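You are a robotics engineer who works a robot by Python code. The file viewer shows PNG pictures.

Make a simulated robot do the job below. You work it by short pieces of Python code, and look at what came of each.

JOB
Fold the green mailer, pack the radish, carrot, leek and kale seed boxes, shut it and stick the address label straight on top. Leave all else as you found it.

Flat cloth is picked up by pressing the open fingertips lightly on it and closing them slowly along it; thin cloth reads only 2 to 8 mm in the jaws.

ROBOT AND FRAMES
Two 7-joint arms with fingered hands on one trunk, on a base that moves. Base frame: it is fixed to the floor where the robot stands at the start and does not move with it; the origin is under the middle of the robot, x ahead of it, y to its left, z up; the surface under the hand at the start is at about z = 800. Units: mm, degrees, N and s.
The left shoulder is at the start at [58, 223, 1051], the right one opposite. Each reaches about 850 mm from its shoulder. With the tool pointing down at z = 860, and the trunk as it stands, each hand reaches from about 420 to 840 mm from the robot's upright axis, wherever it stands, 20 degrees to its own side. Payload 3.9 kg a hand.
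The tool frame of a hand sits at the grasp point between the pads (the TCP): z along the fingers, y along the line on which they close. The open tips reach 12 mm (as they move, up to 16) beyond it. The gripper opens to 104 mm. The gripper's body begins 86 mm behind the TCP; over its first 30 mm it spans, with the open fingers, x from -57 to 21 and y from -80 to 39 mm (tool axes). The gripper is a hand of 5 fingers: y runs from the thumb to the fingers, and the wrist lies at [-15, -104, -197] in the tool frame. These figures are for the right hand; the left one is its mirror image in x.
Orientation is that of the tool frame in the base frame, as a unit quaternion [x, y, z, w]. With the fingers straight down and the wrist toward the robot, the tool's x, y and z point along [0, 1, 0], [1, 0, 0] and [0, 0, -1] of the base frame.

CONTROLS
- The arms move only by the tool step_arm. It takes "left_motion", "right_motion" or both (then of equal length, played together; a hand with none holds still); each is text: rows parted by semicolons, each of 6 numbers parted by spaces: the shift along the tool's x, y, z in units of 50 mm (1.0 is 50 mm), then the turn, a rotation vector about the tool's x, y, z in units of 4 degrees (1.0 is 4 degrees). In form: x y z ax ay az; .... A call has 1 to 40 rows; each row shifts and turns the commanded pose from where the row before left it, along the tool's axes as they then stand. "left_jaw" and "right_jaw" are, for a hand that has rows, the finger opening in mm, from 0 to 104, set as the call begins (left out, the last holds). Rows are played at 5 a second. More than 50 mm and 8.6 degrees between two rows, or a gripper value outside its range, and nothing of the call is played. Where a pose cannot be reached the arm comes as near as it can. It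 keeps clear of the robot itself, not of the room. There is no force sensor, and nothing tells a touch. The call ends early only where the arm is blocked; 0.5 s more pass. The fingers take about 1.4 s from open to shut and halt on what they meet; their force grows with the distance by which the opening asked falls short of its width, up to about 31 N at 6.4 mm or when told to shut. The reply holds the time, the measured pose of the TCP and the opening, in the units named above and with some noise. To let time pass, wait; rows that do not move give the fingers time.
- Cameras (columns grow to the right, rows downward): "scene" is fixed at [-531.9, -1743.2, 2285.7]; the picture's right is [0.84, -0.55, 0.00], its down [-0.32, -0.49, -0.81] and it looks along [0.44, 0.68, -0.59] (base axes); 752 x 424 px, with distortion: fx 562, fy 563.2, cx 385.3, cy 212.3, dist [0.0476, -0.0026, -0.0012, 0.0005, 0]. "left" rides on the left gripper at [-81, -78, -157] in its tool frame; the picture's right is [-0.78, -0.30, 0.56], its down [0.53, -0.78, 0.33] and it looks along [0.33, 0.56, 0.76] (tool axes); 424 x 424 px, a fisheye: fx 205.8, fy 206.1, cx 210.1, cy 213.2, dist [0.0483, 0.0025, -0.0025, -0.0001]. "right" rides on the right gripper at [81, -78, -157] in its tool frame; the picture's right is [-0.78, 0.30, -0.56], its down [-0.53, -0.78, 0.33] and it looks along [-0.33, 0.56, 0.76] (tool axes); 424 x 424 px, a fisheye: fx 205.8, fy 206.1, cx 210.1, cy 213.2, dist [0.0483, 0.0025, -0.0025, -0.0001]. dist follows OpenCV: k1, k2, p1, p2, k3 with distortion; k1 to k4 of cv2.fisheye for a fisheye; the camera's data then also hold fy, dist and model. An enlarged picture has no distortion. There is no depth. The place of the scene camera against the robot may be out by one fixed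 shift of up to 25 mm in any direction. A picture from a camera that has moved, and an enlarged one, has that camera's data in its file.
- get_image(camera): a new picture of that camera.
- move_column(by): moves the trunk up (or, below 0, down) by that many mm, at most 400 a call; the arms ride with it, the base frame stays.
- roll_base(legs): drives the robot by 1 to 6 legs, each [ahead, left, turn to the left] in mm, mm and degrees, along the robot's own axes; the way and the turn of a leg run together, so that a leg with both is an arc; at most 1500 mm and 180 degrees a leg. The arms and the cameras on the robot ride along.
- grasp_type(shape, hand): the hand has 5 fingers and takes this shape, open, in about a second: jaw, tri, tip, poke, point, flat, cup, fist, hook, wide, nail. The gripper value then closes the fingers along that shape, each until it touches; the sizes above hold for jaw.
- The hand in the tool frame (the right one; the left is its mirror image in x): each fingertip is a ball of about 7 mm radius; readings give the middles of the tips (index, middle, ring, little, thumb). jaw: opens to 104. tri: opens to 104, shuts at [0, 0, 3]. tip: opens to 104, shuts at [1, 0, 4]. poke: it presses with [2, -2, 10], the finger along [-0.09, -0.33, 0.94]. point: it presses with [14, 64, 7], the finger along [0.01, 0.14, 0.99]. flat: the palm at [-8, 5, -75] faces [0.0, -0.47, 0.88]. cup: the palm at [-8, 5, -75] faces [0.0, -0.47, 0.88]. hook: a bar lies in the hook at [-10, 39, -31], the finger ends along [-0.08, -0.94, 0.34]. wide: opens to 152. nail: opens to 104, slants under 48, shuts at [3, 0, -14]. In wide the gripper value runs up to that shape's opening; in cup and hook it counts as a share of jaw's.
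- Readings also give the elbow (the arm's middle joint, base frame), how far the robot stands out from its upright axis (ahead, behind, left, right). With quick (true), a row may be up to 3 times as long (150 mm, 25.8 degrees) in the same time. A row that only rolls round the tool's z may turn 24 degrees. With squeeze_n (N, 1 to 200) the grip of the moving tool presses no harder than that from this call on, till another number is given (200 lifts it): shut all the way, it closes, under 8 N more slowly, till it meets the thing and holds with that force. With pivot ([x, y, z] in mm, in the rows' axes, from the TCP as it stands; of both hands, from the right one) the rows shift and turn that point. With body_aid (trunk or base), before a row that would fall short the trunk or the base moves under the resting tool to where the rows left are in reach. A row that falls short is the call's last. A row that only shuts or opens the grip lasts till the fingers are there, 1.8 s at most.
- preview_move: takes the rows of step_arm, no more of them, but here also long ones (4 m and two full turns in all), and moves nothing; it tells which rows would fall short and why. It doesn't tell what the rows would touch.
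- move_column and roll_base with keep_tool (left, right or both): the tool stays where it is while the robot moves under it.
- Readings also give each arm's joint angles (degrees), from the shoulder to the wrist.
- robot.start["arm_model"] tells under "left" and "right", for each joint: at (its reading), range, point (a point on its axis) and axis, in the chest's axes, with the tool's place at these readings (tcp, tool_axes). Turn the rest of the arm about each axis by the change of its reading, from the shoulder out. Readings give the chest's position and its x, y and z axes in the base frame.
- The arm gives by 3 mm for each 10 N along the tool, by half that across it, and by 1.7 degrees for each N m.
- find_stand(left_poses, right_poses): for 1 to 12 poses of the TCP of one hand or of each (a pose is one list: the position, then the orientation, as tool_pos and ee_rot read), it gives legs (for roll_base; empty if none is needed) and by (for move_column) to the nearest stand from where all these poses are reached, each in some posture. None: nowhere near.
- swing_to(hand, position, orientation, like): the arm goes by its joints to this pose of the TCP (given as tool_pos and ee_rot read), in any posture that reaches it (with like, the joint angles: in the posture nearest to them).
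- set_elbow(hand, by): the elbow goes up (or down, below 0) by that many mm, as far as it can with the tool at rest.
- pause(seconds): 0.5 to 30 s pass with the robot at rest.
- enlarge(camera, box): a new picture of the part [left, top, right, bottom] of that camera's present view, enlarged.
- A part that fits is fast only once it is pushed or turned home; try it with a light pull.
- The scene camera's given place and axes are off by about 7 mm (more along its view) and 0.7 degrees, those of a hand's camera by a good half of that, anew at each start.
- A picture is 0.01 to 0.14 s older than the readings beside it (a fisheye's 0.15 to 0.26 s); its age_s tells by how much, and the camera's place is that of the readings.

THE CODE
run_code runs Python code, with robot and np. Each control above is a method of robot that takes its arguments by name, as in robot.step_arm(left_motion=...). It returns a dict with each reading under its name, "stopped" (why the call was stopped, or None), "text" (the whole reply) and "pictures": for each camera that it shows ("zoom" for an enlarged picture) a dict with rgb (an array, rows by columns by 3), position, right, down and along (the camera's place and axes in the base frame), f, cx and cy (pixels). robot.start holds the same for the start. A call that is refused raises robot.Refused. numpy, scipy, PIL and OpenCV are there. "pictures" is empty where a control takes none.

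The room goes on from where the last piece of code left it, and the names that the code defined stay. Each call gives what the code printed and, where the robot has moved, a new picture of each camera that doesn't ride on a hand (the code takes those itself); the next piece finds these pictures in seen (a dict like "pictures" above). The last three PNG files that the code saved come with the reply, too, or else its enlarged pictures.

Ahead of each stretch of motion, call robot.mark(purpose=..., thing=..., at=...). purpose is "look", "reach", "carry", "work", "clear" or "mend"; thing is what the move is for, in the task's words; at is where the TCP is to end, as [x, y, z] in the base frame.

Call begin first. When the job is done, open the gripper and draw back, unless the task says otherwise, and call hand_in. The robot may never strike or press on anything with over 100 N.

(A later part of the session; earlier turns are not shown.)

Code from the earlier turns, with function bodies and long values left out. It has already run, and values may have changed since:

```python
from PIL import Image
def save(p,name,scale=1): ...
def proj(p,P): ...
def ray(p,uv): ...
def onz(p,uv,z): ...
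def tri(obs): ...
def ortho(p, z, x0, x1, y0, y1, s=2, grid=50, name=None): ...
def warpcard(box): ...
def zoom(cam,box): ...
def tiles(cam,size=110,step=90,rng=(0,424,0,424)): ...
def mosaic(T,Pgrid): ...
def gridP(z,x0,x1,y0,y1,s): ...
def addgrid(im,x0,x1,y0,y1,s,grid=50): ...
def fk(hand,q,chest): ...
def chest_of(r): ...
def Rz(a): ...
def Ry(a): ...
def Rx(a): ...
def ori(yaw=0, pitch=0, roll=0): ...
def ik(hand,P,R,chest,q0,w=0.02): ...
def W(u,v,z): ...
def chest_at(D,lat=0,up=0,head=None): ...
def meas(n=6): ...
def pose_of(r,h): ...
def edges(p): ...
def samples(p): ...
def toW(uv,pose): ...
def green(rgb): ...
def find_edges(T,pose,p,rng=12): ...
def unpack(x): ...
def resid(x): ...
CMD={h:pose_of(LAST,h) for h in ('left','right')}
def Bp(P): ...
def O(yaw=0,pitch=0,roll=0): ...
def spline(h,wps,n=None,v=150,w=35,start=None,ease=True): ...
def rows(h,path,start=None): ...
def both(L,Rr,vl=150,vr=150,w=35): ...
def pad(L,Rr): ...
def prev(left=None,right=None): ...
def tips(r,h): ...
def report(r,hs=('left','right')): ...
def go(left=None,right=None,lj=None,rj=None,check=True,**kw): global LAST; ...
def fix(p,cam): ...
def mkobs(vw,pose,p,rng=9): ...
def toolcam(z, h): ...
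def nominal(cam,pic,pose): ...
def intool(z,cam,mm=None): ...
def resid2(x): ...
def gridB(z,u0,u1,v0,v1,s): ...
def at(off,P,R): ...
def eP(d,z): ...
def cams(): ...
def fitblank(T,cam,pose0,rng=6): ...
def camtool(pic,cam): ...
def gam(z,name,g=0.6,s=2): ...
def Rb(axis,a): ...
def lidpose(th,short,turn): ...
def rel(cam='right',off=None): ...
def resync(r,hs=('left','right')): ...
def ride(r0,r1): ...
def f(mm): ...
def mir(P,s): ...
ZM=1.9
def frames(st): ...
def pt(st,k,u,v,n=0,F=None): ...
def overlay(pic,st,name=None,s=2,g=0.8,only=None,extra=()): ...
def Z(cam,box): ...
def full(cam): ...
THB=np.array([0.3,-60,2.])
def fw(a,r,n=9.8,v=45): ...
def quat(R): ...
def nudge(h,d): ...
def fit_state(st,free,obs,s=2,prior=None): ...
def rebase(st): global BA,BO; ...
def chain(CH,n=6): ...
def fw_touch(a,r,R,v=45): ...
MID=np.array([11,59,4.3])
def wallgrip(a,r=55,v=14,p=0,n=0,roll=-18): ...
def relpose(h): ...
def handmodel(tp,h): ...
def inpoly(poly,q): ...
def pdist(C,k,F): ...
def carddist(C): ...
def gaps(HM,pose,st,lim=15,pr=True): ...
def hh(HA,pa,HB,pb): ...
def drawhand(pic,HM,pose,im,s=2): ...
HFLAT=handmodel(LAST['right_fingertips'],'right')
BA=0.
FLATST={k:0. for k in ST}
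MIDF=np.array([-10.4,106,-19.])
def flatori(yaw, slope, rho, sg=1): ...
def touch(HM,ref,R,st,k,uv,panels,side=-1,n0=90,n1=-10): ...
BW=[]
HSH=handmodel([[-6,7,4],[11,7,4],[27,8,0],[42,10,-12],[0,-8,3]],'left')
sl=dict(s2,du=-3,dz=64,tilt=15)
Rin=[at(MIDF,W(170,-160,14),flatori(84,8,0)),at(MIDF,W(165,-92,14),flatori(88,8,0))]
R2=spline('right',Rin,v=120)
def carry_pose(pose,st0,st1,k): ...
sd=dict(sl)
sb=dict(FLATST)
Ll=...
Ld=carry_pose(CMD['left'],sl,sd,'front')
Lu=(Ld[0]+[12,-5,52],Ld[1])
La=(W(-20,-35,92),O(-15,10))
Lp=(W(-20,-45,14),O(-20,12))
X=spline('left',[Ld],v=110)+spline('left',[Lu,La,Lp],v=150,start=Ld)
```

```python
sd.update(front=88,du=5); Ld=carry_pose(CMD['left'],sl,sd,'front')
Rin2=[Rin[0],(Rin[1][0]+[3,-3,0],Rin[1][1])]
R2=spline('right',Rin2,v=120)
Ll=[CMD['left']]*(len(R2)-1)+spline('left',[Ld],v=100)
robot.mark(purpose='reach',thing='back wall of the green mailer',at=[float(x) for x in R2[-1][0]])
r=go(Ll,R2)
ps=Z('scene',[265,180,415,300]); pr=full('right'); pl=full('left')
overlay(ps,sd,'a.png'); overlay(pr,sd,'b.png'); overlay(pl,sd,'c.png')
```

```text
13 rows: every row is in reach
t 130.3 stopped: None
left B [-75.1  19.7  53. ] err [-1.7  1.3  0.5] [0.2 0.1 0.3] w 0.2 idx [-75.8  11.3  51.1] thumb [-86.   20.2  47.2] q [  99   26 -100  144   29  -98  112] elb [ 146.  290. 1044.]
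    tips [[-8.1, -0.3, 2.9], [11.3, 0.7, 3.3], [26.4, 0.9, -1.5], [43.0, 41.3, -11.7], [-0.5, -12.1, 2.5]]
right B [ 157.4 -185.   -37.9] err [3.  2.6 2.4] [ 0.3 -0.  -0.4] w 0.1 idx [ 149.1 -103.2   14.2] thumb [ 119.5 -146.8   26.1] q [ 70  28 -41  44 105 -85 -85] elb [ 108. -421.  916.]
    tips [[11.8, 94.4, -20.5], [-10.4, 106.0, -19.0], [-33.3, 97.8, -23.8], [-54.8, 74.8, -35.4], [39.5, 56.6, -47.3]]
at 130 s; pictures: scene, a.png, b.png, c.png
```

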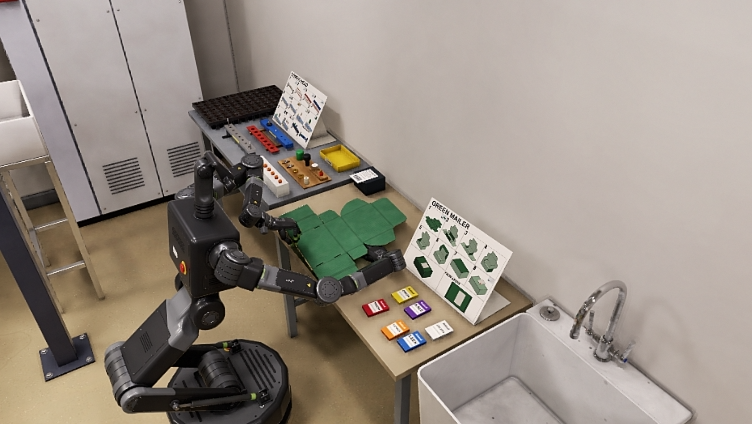

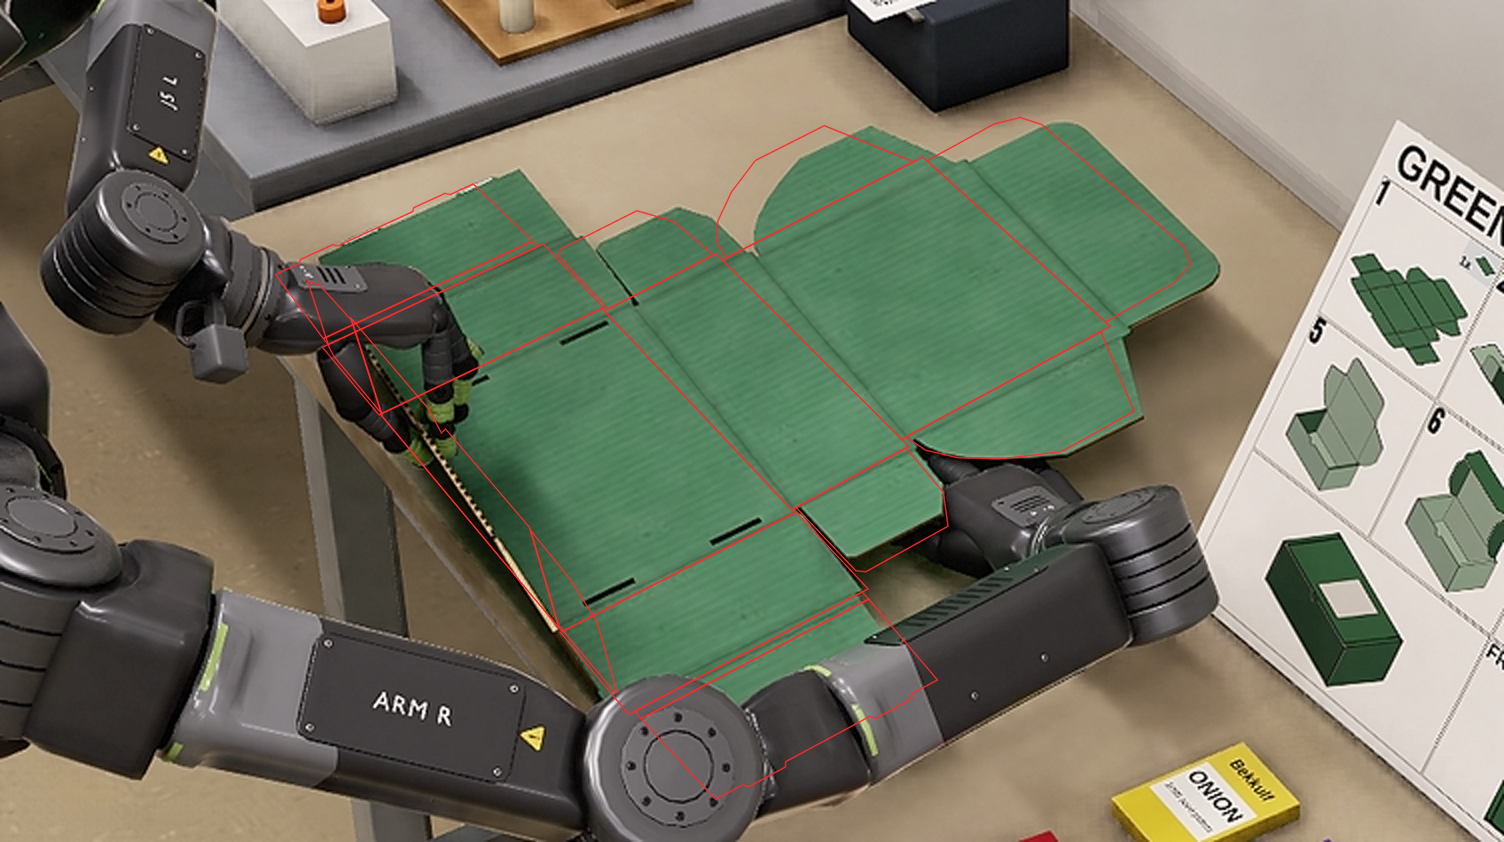

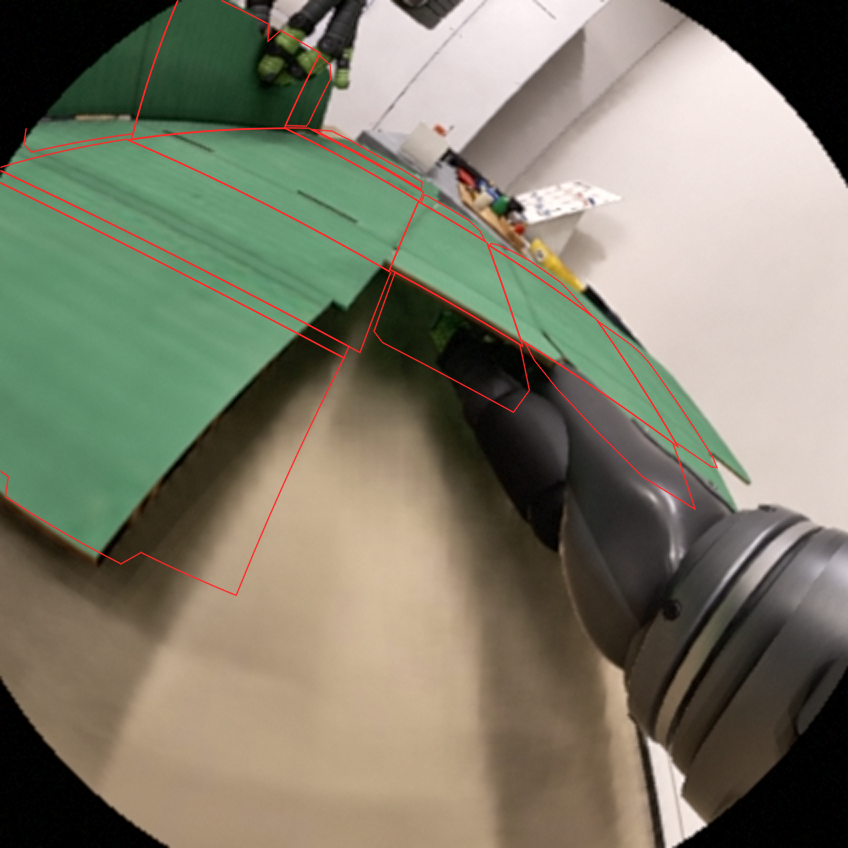

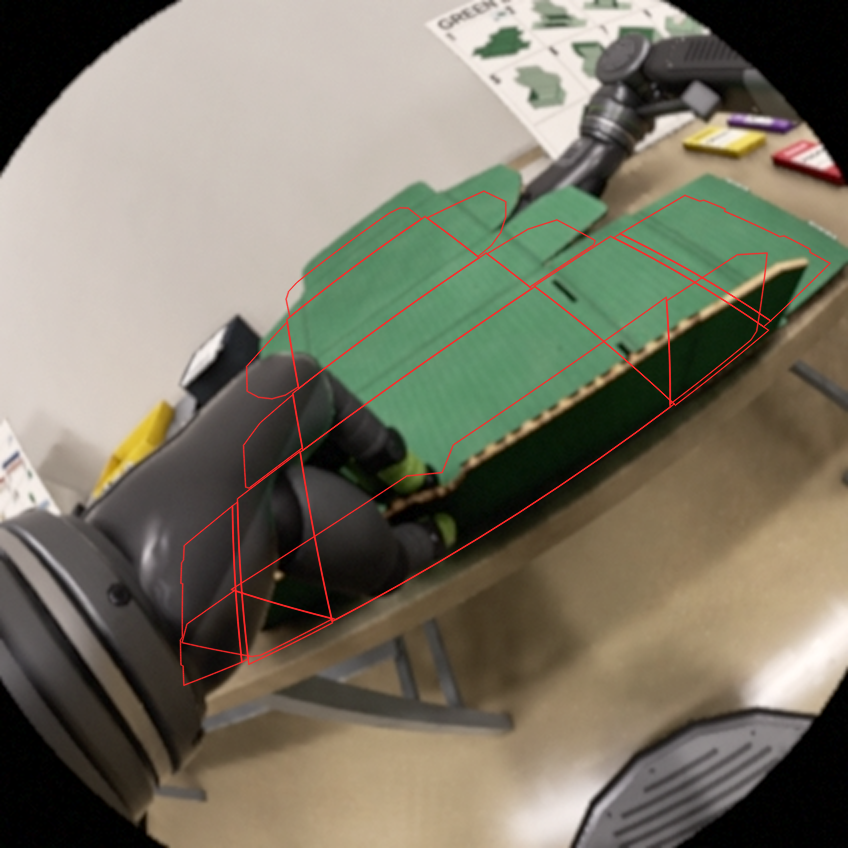

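```python
obs=[(ps,'base',(25,-111.6),(712,543)),(ps,'base',(56.5,-111.6),(759,520)),(ps,'base',(25,111.6),(562,343)),(ps,'base',(56.5,111.6),(607,323)),(ps,'base',(-25,-111.6),(633,580)),(ps,'base',(-56.5,-111.6),(586,602)),
 (ps,'inL',(71,285.2),(521,171)),(ps,'lid',(308,107.7),(971,161)),(ps,'lid',(308,-107.7),(1129,329)),(ps,'lid',(158,-107.7),(914,440)),(ps,'dustR',(276.5,-179.2),(1143,415)),
 (pr,'inR',(71,-285.2),(98,560)),(pr,'base',(77,-118.7),(384,262)),(pr,'base',(25,-111.6),(298,193)),(pr,'base',(56.5,-111.6),(356,221)),(pl,'inR',(71,-285.2),(707,174)),(pl,'efR',(-140,-187.5),(805,262)),(pl,'front',(-158,-11),(463,464))]
s3=fit_state(sd,['du','dv','dz','yaw','tilt','roll','front','back','lid','dustR'],obs)
overlay(ps,s3,'a.png'); overlay(pl,s3,'c.png')
```

```text
{'du': 9.8, 'dv': -8.6, 'dz': 29.4, 'yaw': -4.7, 'tilt': -9.0, 'roll': -1.2, 'front': 76.9, 'back': 1.4, 'lid': -0.2, 'dustR': 2.8} res [-0.2 -0.3  0.9 -0.3 -0.3 -0.8  0.5 -1.2  0.2 -0.3 -1.5  0.6  1.   2.8
 -3.2 -1.8  2.   2.2 -1.3  0.4  1.3 -0.3 -1.4  2.1  3.7 -5.  -0.7  1.1
 -0.1  2.5  0.2  1.4 -0.1 -0.4 -1.3  1. ]
at 130 s; pictures: a.png, c.png
```

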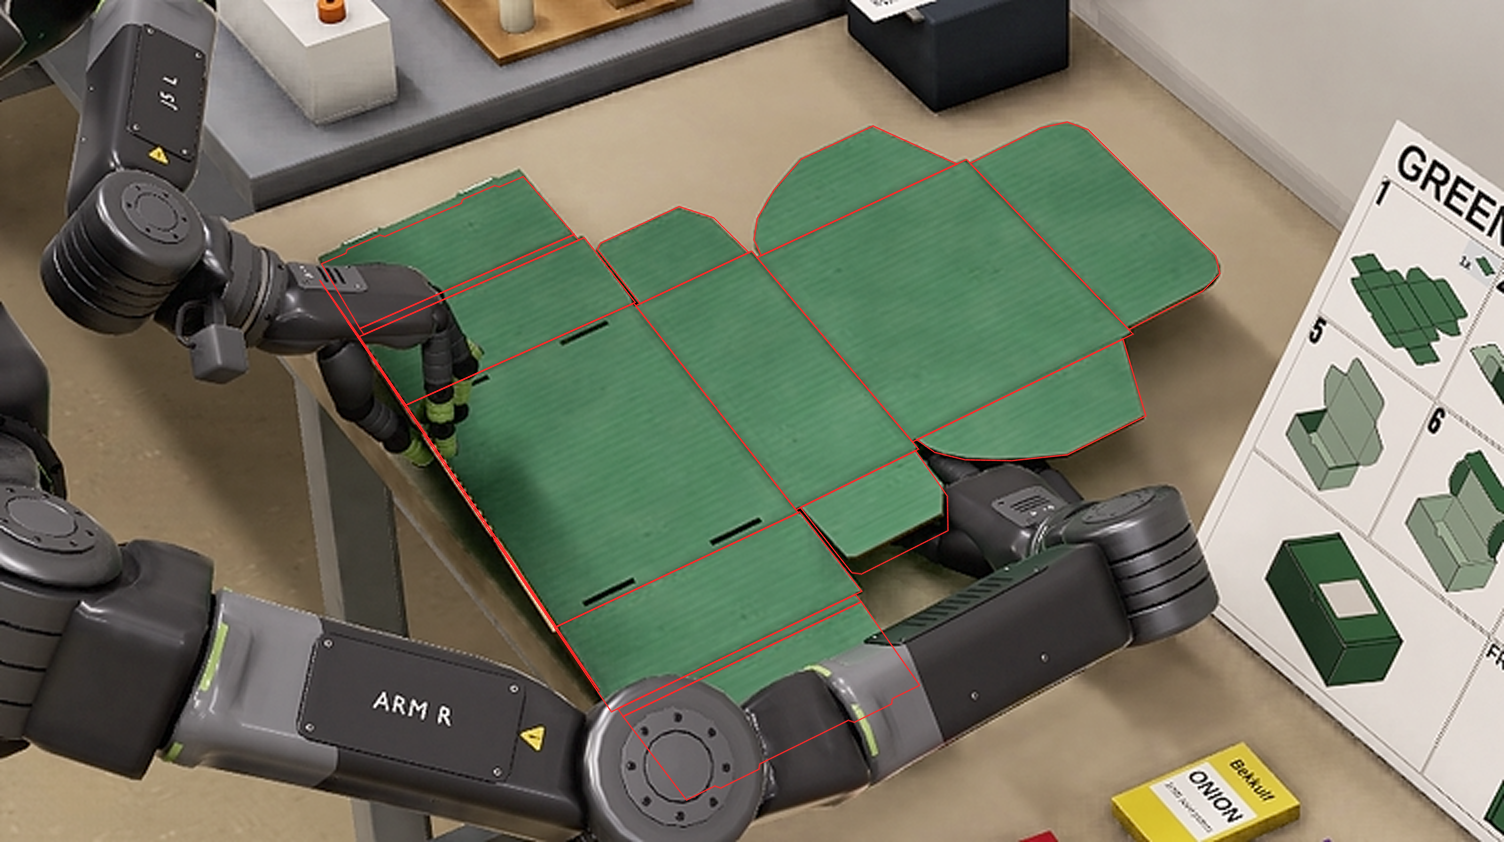

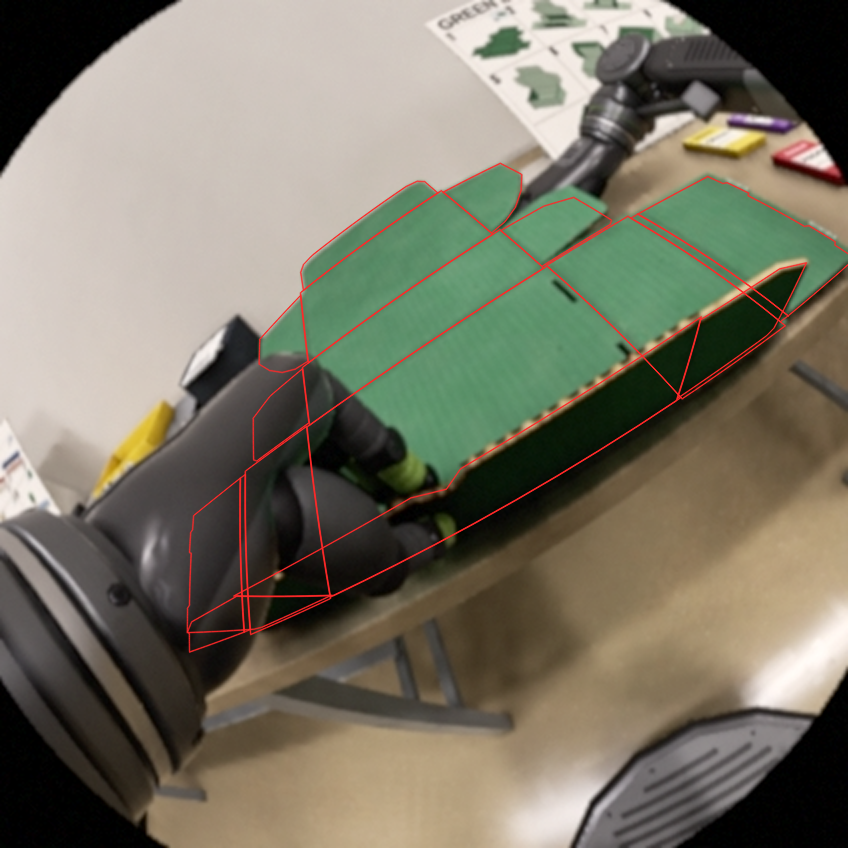

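```python
BO=W(s3['du']+1.9,s3['dv'],0); BA=BA+s3['yaw']; s3.update(du=-1.9,dv=0,yaw=0); print(BO,BA)
P0=CMD['left'][0]
Lu=(P0+[-12,0,50],Rb([0,1,0],8)@CMD['left'][1])
La=(W(-45,-15,104),O(-10,8)); Lb=(W(-20,-45,55),O(-15,10)); Lp=(W(-18,-45,16),O(-15,12))
X1=[CMD['left']]*3+spline('left',[Lu],v=90); X2=spline('left',[La,Lb,Lp],v=[120,120,70],start=Lu)
prev(X1+X2,None)
for p_ in X2: gaps(HSH,p_,s3)
```

```text
[258.65188857 -68.63396488 799.4       ] -4.668626190654357
17 rows: every row is in reach
    front 9 thumb3[-171, 13, 14]
    
    
    
    
    
    base 14 thumb3[-22, -44, 23]
    base -0 thumb3[-23, -43, 9]
    base -8 thumb3[-24, -43, -1], table 6 thumb3
    base -8 thumb3[-32, -42, 2], table 2 thumb3
at 130 s; pictures: scene
```

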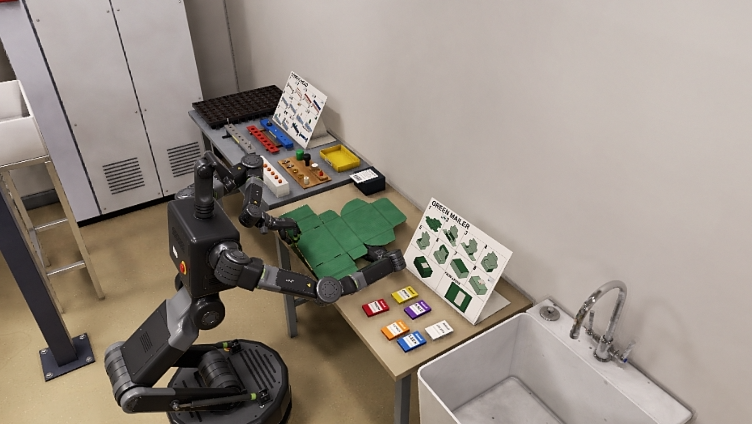

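```python
robot.mark(purpose='clear',thing='front wall of the green mailer',at=[float(x) for x in Lu[0]])
r=go(X1,None,lj=28,squeeze_n=200)
Lp=(W(-18,-45,7),O(-15,12))
X2=spline('left',[La,Lb,Lp],v=[100,110,55])
robot.mark(purpose='reach',thing='base of the green mailer',at=[float(x) for x in Lp[0]])
r=go(X2,None,lj=0)
s4=dict(FLATST); s4.update(front=79,back=20,ebR=10)
ps=Z('scene',[265,180,415,300]); pr=full('right'); pl=full('left')
overlay(ps,s4,'a.png'); overlay(pr,s4,'b.png'); overlay(pl,s4,'c.png')
```

```text
7 rows: every row is in reach
t 133.2 stopped: None
left B [-99.1  18.4 103.3] err [-0.1 -0.6  0.8] [0.2 0.3 0.4] w 29.9 idx [-78.   11.2 103.5] thumb [-120.4   19.1   96.9] q [105  27 -88 142  52 -96 108] elb [ 139.  297. 1086.]
    tips [[-6.1, 21.1, 3.7], [10.4, 19.8, 4.3], [27.9, 20.4, 0.6], [43.2, 32.9, -12.0], [0.4, -22.0, 3.2]]
right B [ 159.6 -163.6  -38.1] err [2.8 3.1 2.2] [ 0.3 -0.  -0.4] w 0.1 idx [145.2 -84.2  14.6] thumb [ 118.7 -128.6   25.9] q [ 70  28 -41  44 105 -85 -85] elb [ 108. -418.  918.]
    tips [[11.3, 93.3, -21.5], [-10.2, 107.6, -19.7], [-32.9, 97.3, -23.6], [-54.8, 74.8, -35.4], [39.5, 56.6, -47.3]]
13 rows: every row is in reach
t 136.4 stopped: None
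left B [-17.  -44.8  15.1] err [1.  0.2 8.1] [-0.7 -0.4  0.3] w 0.0 idx [-14.8 -51.4  12.1] thumb [-14.8 -43.7  15.3] q [  97   17 -100  121   32  -81   93] elb [ 158.  245. 1030.]
    tips [[-5.8, 3.0, 3.8], [11.8, 0.8, 1.5], [27.6, 3.9, 0.5], [43.8, 5.2, -11.7], [1.6, 1.8, 0.2]]
right B [ 159.2 -163.6  -41.1] err [ 2.4  3.2 -0.8] [ 0.2 -0.4 -0.4] w 0.1 idx [142.3 -82.3  14.6] thumb [ 116.5 -128.3   20.7] q [ 70  28 -42  44 105 -85 -85] elb [ 107. -418.  915.]
    tips [[13.3, 96.1, -24.0], [-11.6, 105.2, -18.9], [-32.9, 97.3, -23.6], [-54.8, 74.8, -35.4], [40.8, 56.1, -45.4]]
at 137 s; pictures: scene, a.png, b.png, c.png
```

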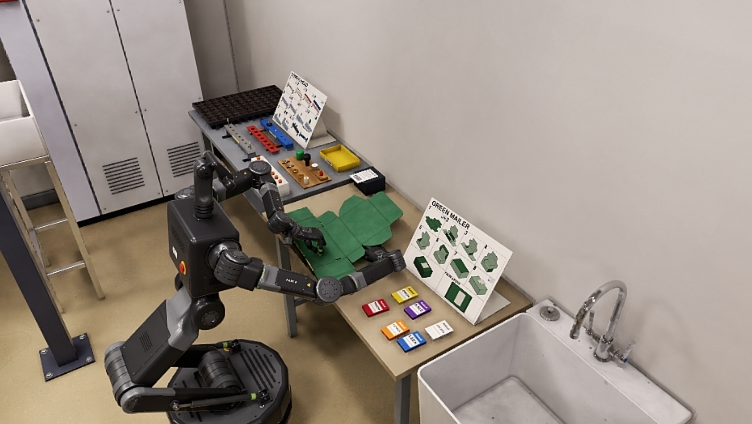

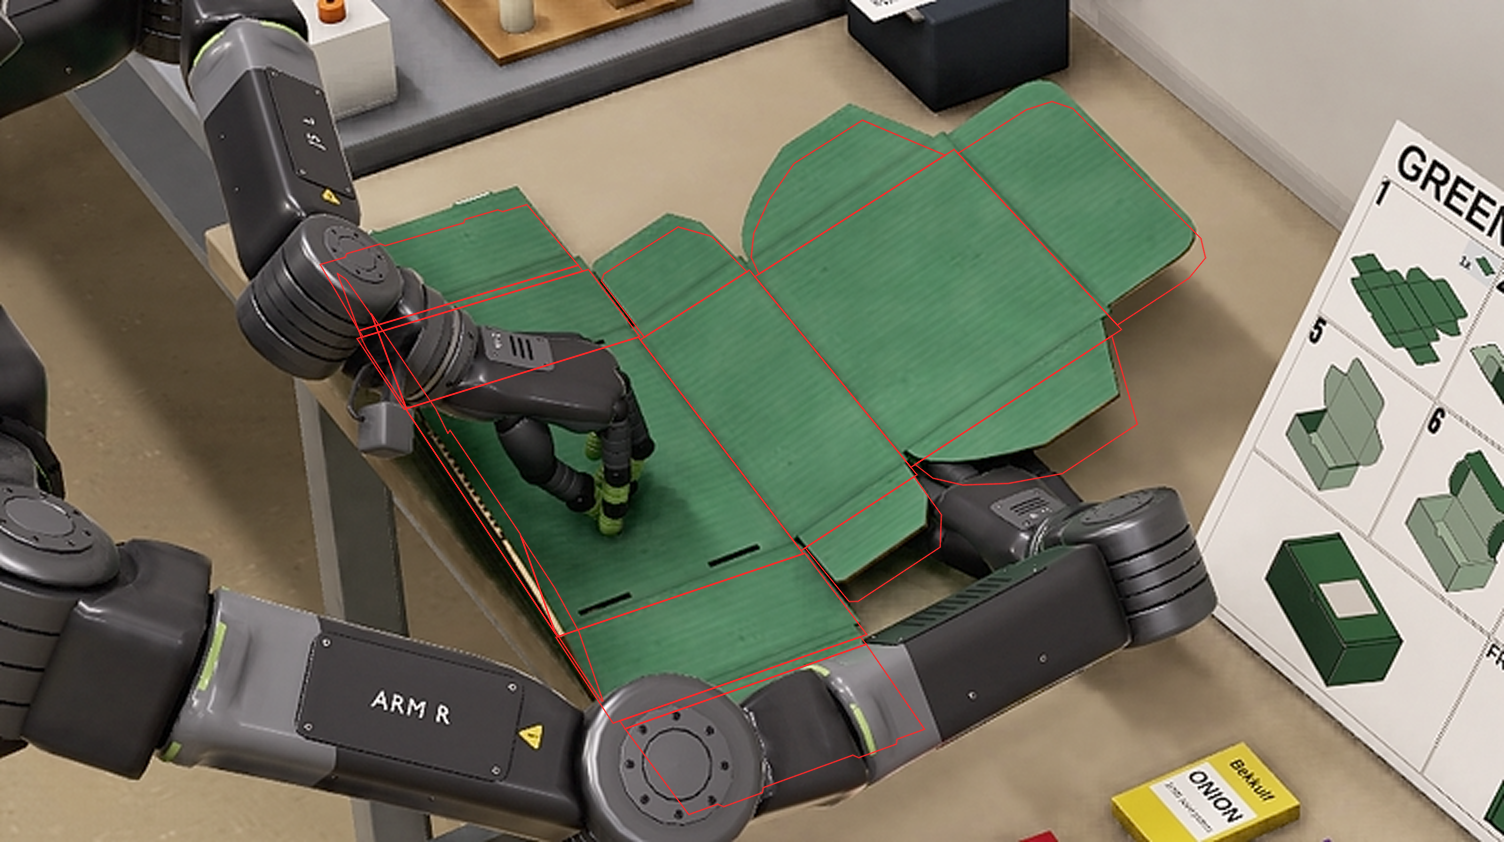

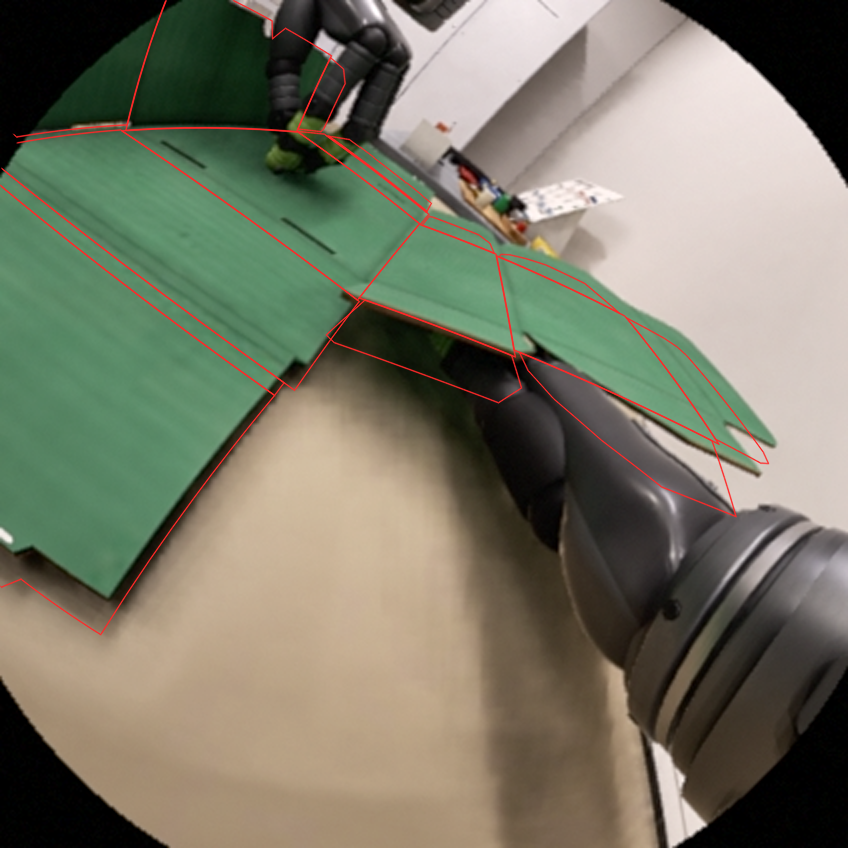

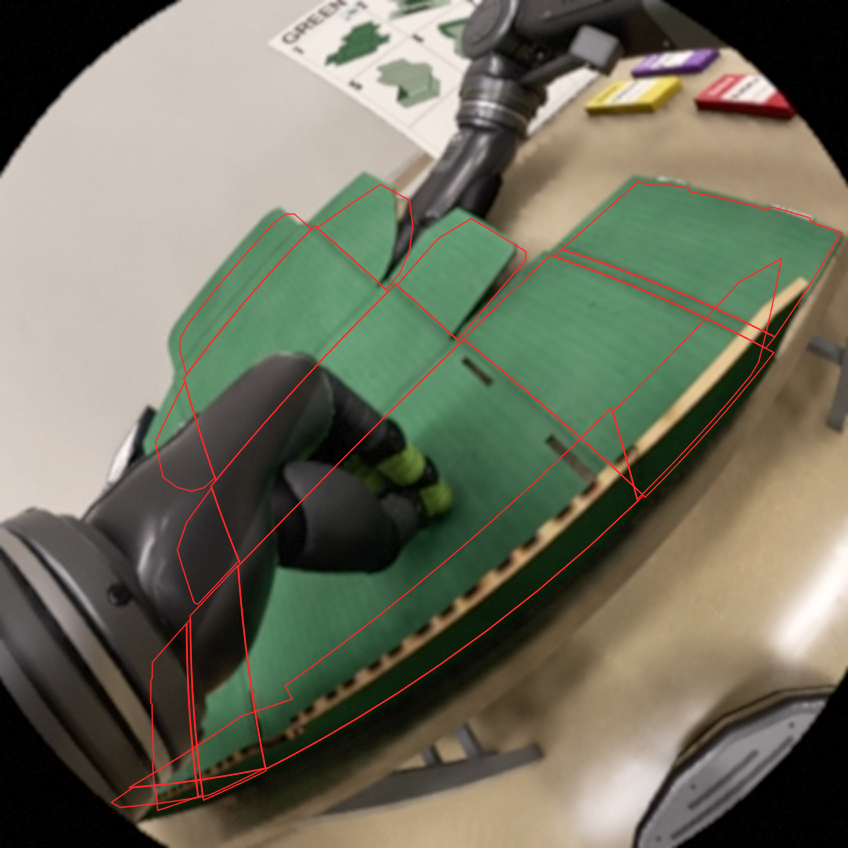

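```python
obs=[(ps,'base',(25,-111.6),(710,564)),(ps,'base',(56.5,-111.6),(758,548)),(ps,'base',(-25,-111.6),(630,595)),(ps,'base',(-56.5,-111.6),(581,612)),
 (ps,'inL',(71,285.2),(517,187)),(ps,'lid',(308,107.7),(946,133)),(ps,'lid',(308,-107.7),(1111,305)),(ps,'lid',(158,-107.7),(905,452)),(ps,'dustR',(276.5,-179.2),(1120,395)),(ps,'ebR',(84,-187.5),(841,581)),(ps,'ebR',(140,-187.5),(926,524)),
 (pr,'inR',(71,-285.2),(110,596)),(pr,'base',(25,-111.6),(283,219)),(pr,'base',(56.5,-111.6),(334,253)),(pr,'base',(-25,-111.6),(204,167)),(pr,'base',(-56.5,-111.6),(162,142)),(pl,'inR',(71,-285.2),(634,177)),(pl,'efR',(-140,-187.5),(804,280)),(pl,'base',(25,-111.6),(490,383)),(pl,'base',(56.5,-111.6),(464,361))]
s4=fit_state(s4,['du','dv','dz','yaw','tilt','roll','front','back','lid','dustR','ebR'],obs)
overlay(ps,s4,'a.png'); overlay(pl,s4,'c.png')
```

```text
{'du': -2.5, 'dv': 3.8, 'dz': 7.7, 'yaw': 0.1, 'tilt': -2.3, 'roll': 0.4, 'front': 74.2, 'back': 19.0, 'lid': 0.2, 'dustR': 8.5, 'ebR': 16.1} res [-0.3 -0.   0.5 -1.4 -0.  -0.9 -1.   0.2  1.2  1.6 -1.3 -2.6  0.3  3.2
 -1.5  0.3  0.9 -0.5  1.7 -0.9 -0.2 -0.1 -1.4  1.  -0.8 -0.3 -0.2  0.6
 -0.2  0.6 -1.3 -0.6 -1.   1.  -0.2  0.2 -0.7  0.6 -1.7 -1.3]
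at 137 s; pictures: a.png, c.png
```

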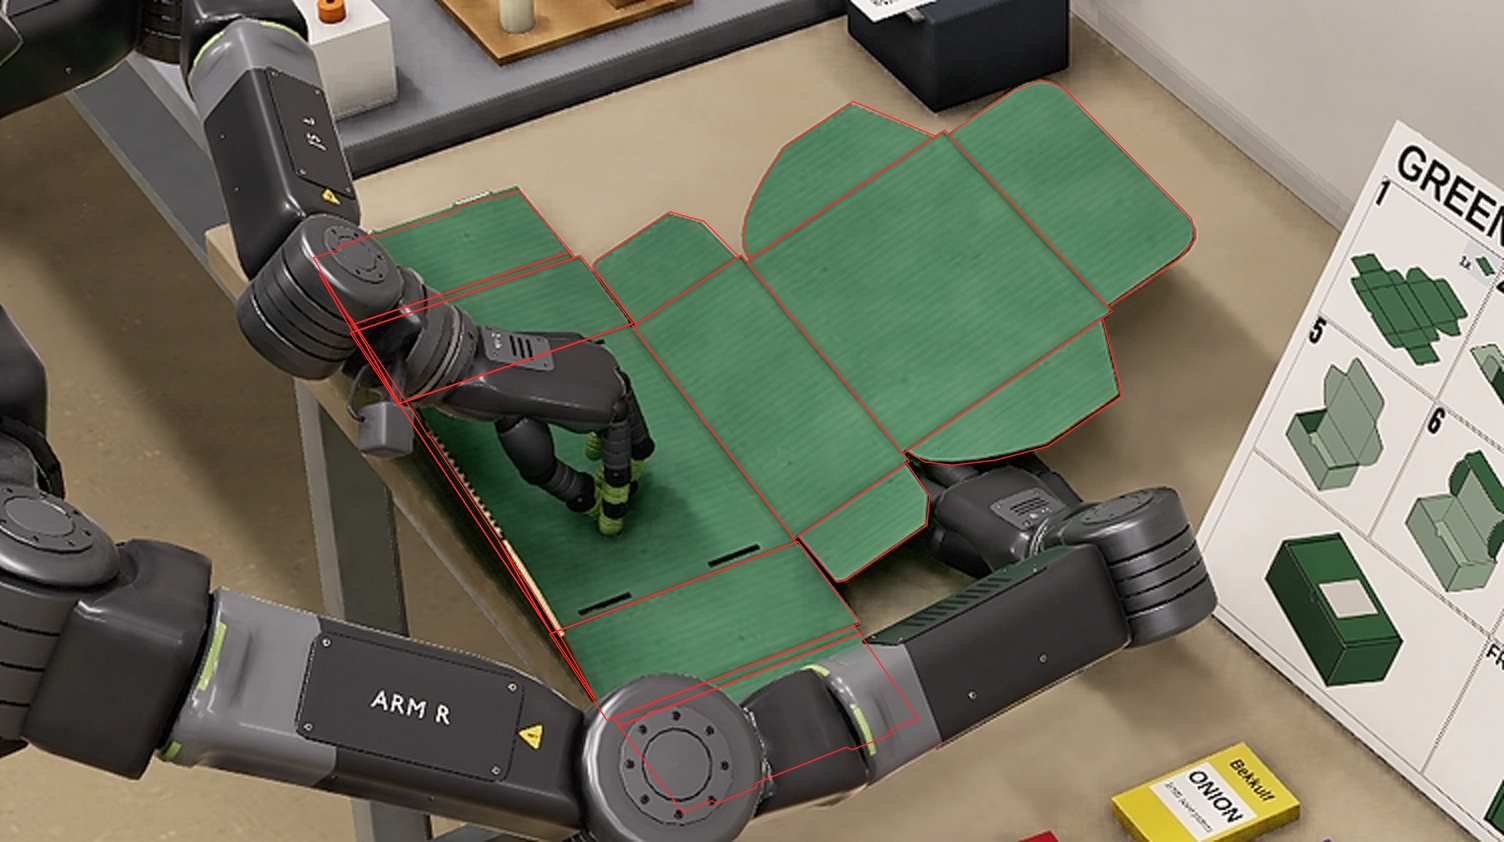

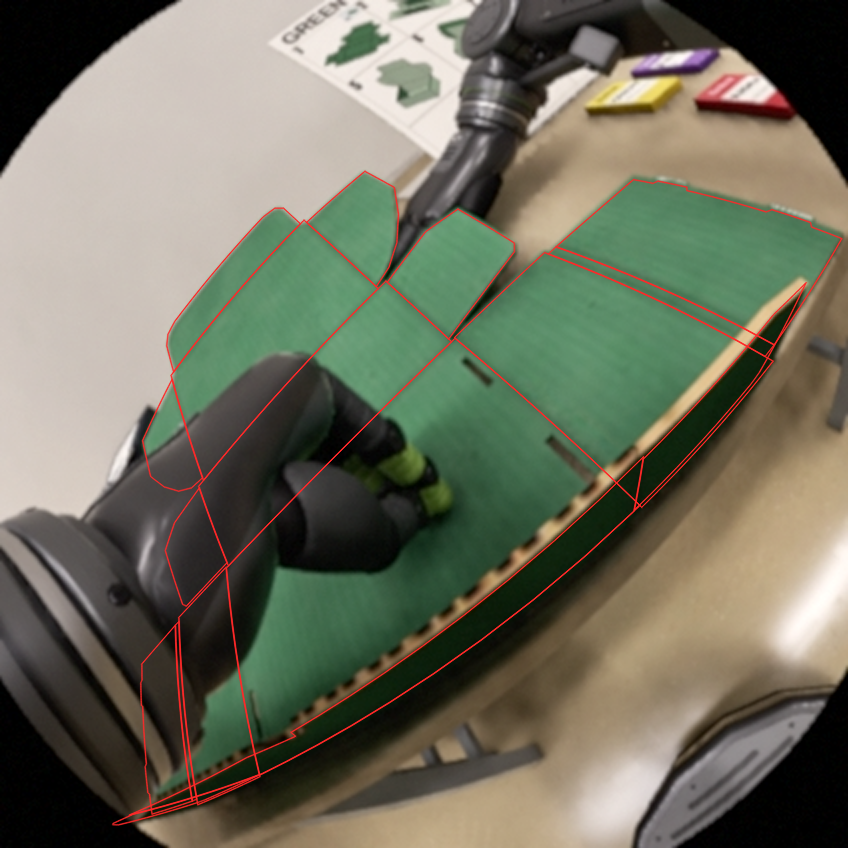

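```python
BO=W(s4['du'],s4['dv'],0); BA=BA+s4['yaw']; s4.update(du=0,dv=0,yaw=0); print(BO,BA)
def xf(po,O0,A0): 
    D=Rz(BA-A0); return (D@(po[0]-np.array(O0))+BO, D@po[1])
BW2=[(dict(st_,front=74),xf(po,[247,-60,799.4],0)) for st_,po in BW]
Lp2=(CMD['left'][0]+[0,0,-4],CMD['left'][1])
Lact=(Lp2[0]+[1,0,11],Lp2[1])
for st_,po in BW2:
    print(st_['back'],Bp(po[0]+po[1]@MIDF).round(),hh(HSH,Lact,HFLAT,po)); gaps(HFLAT,po,st_); gaps(HSH,Lact,st_)
X=spline('right',[po for _,po in BW2[1:]],v=110,w=35); print(len(X)); prev([Lp2],X) if False else prev(None,X)
```

```text
[256.51683298 -64.61564537 799.4       ] -4.588185383457202
22 [163. -92.  15.] (121, 'middle1', 'thumb3')
    back -0 index2[144, -117, -9], lid 7 middle2[164, -116, -14], ebR -10 index1[147, -150, 1], dustR -0 middle1[165, -133, -10], table 5 ring3
    base -2 thumb3[-22, -47, 8], table 0 thumb3
32 [180. -88.  39.] (129, 'middle1', 'thumb3')
    back 3 index2[169, -113, -6], lid -0 index2[169, -113, -7], ebR 5 thumb2[153, -171, 16], dustR -9 index1[175, -146, 0]
    base -2 thumb3[-22, -47, 8], table 0 thumb3
44 [187. -80.  76.] (139, 'index1', 'thumb3')
    lid -0 index2[201, -112, -8], dustR -15 palm[222, -181, 1]
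    base -2 thumb3[-22, -47, 8], table 0 thumb3
56 [166. -76. 113.] (134, 'middle1', 'index3')
    lid -0 index2[227, -107, -9], dustR -5 palm[249, -176, -12]
    base -2 thumb3[-22, -47, 8], table 0 thumb3
70 [126. -78. 121.] (110, 'middle1', 'index3')
    lid -0 index3[222, -86, -8], dustR -12 thumb1[254, -179, -2]
    base -2 thumb3[-22, -47, 8], table 0 thumb3
85 [ 91. -80. 111.] (77, 'middle1', 'middle3')
    back 3 ring3[168, -95, -6], lid -0 ring3[166, -95, -8], ebR 6 little3[152, -123, -15], dustR 3 ring3[167, -102, -11]
    base -2 thumb3[-22, -47, 8], table 0 thumb3
100 [ 70. -78.  96.] (54, 'middle1', 'middle3')
    back -0 ring3[152, -94, -8], lid 2 ring3[150, -94, -7], ebR 7 little3[135, -122, -16], dustR 7 ring2[153, -107, -14]
    base -2 thumb3[-22, -47, 8], table 0 thumb3
115 [ 50. -76.  81.] (31, 'index1', 'index3')
    back -0 ring3[141, -91, -8], lid 1 middle3[159, -76, -9], ebR 9 little3[124, -119, -17], dustR 10 middle2[163, -99, -18]
    base -2 thumb3[-22, -47, 8], lid 9 palm[201, -11, 27], table 0 thumb3
130 [ 35. -76.  66.] (14, 'index1', 'index3')
    back -0 ring3[134, -91, -8], lid 1 index3[176, -83, -10], ebR 10 little3[116, -118, -18], dustR 10 index2[178, -97, -16]
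    base -2 thumb3[-22, -47, 8], back -1 ring1[160, -28, 9], lid -16 palm[205, -28, 1], tuck -2 wristjoint[362, 3, 55], table 0 thumb3
22
22 rows: every row is in reach
at 137 s; pictures: scene
```

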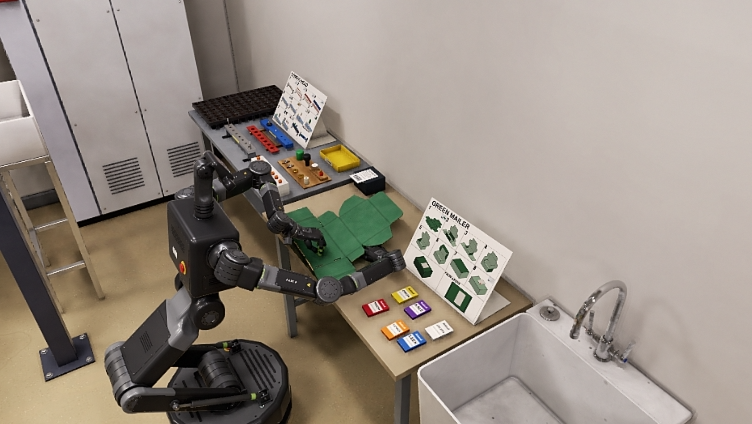

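```python
X=[CMD['right']]+spline('right',[po for _,po in BW2[1:5]],v=100,w=35)
XL=spline('left',[Lp2],n=2,ease=False)
robot.mark(purpose='work',thing='back wall of the green mailer',at=[float(x) for x in X[-1][0]])
r=go(XL,X)
s5=dict(s4); s5.update(back=70,lid=15,ebR=0,dustR=5)
ps=Z('scene',[265,160,415,300]); pr=full('right'); pl=full('left')
overlay(ps,s5,'a.png'); overlay(pr,s5,'b.png'); overlay(pl,s5,'c.png')
```

```text
14 rows: every row is in reach
t 140.7 stopped: None
left B [-12.6 -47.6  13.4] err [ 3.   1.2 10.4] [-0.8 -0.8  0.5] w 0.0 idx [-11.7 -55.6   9.6] thumb [ -8.3 -49.1  16.1] q [  96   18 -100  121   31  -80   93] elb [ 159.  247. 1030.]
    tips [[-7.4, 2.0, 4.4], [10.9, 1.1, 2.4], [27.6, 3.9, 0.5], [43.8, 5.2, -11.7], [-0.3, 5.0, -1.6]]
right B [  61.2 -162.8  122. ] err [0.6 1.5 3.4] [ 0.2 -0.3 -0.8] w 0.1 idx [123.9 -83.4 149.8] thumb [ 106.8 -124.3  181. ] q [  74   31  -40   52  123 -105  -11] elb [ 106. -437.  942.]
    tips [[12.1, 100.0, -29.3], [-10.3, 106.2, -20.0], [-32.9, 97.3, -23.6], [-54.8, 74.8, -35.4], [40.5, 57.1, -46.3]]
at 141 s; pictures: scene, a.png, b.png, c.png
```

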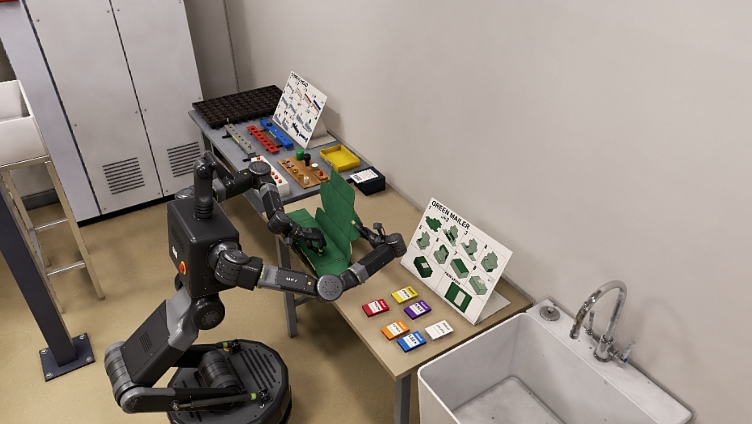

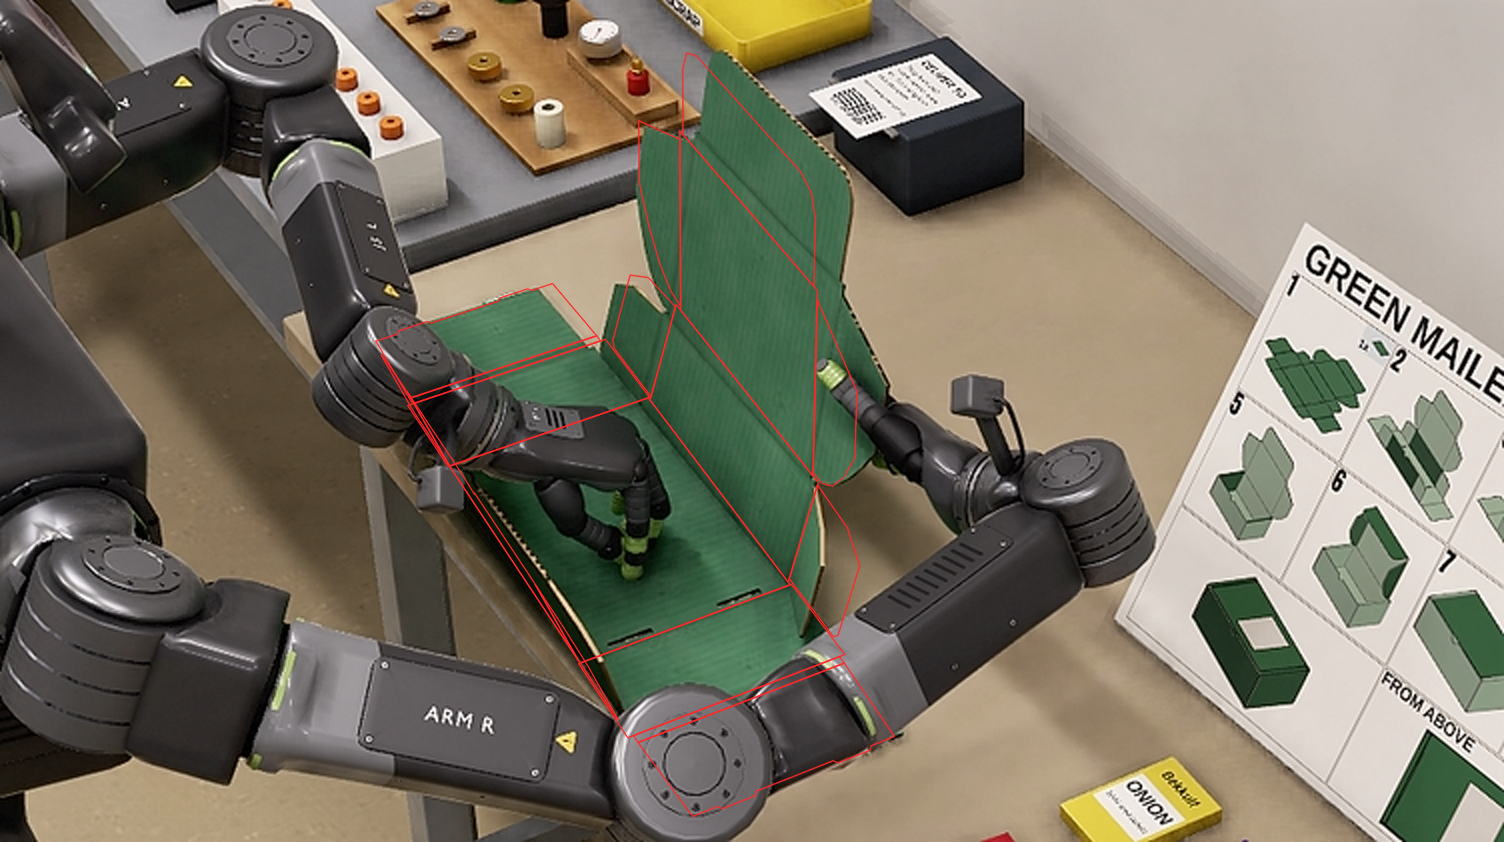

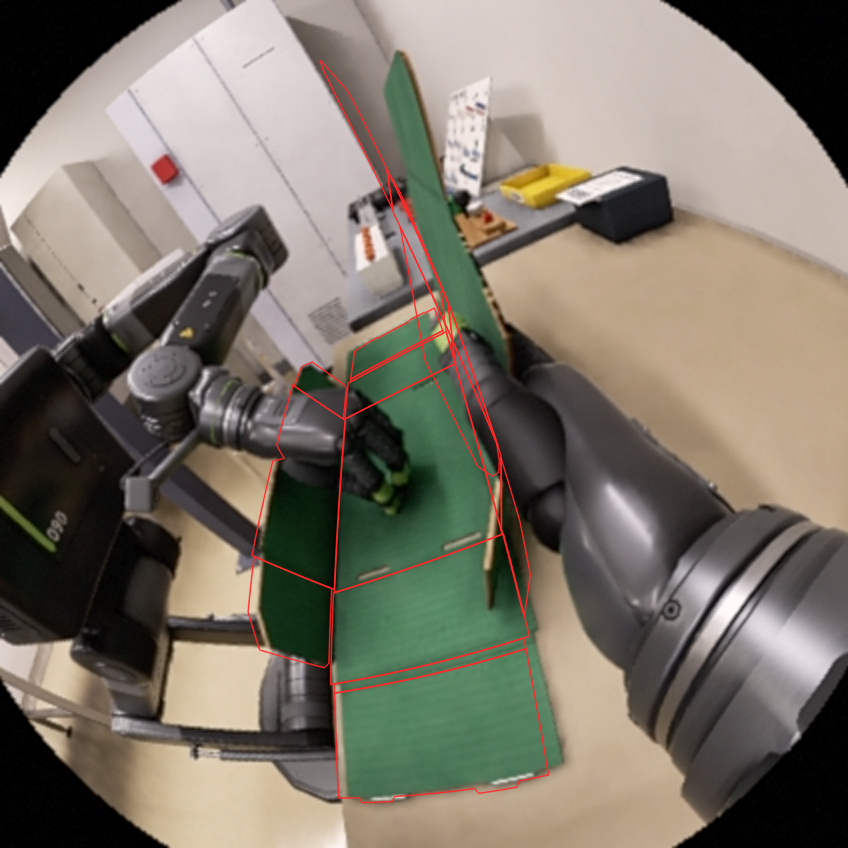

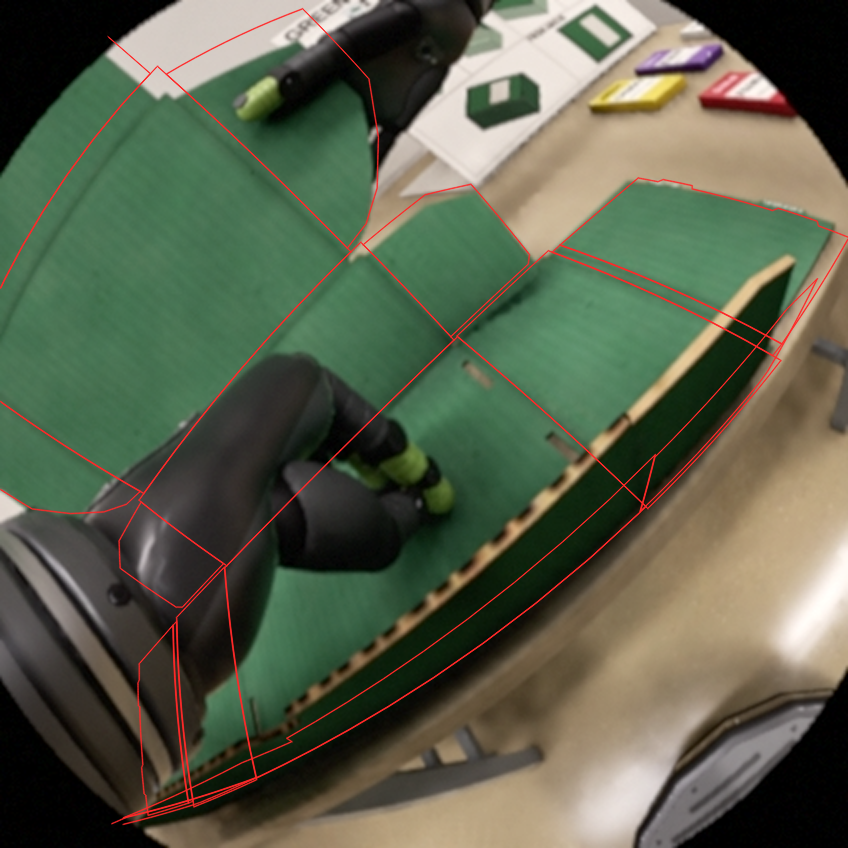

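```python
obs=[(ps,'base',(25,-111.6),(718,605)),(ps,'base',(56.5,-111.6),(761,592)),(ps,'base',(-25,-111.6),(652,631)),(ps,'base',(-56.5,-111.6),(609,645)),
 (ps,'inL',(71,285.2),(541,289)),(ps,'lid',(308,107.7),(698,137)),(ps,'lid',(308,-107.7),(843,284)),(ps,'lid',(158,-107.7),(815,478)),(ps,'dustR',(276.5,-179.2),(890,392)),(ps,'ebR',(84,-187.5),(803,637)),(ps,'ebR',(140,-187.5),(822,566)),(ps,'ebL',(140,187.5),(617,285)),(ps,'dustL',(276.5,179.2),(643,126)),
 (pr,'inR',(71,-285.2),(563,762)),(pr,'base',(25,-111.6),(445,546)),(pr,'base',(56.5,-111.6),(481,535)),(pr,'base',(-25,-111.6),(389,570)),(pr,'base',(-56.5,-111.6),(359,578)),(pr,'ebR',(84,-187.5),(491,606)),(pl,'inR',(71,-285.2),(631,181)),(pl,'efR',(-140,-187.5),(793,259)),(pl,'base',(25,-111.6),(490,385)),(pl,'base',(56.5,-111.6),(463,363)),(pl,'lid',(308,-107.7),(166,96)),(pl,'ebR',(140,-187.5),(471,185))]
s5=fit_state(s5,['du','dv','dz','yaw','tilt','front','back','lid','dustR','ebR','ebL'],obs)
im=overlay(ps,s5); po=pose_of(r,'right'); Image.fromarray(drawhand(ps,HFLAT,po,im)).save('a.png'); overlay(pl,s5,'c.png')
gaps(HFLAT,po,s5)
```

```text
{'du': -0.1, 'dv': 0.8, 'dz': 1.0, 'yaw': 1.9, 'tilt': 0.0, 'front': 73.9, 'back': 71.5, 'lid': 9.3, 'dustR': 0.6, 'ebR': 23.1, 'ebL': 2.4} res [ 1.   0.4  0.1 -1.1  0.3 -0.8  0.3  0.3 -1.2  1.2 -1.6 -3.1  0.1  2.9
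  0.2  0.4 -0.6 -3.4 -0.3 -1.5  1.8 -1.  -0.1 -2.3  2.6 -1.4  1.1  1.9
 -0.7  2.  -0.1 -0.4  0.  -1.5 -1.9  1.  -1.5  3.7 -2.5  3.6 -0.3  0.6
  0.1  1.1 -0.1  0.7  1.9 -3.4  1.6  4.2]
    lid -8 index3[225, -89, 0], dustR -8 index2[231, -111, -2]
at 141 s; pictures: a.png, c.png
```

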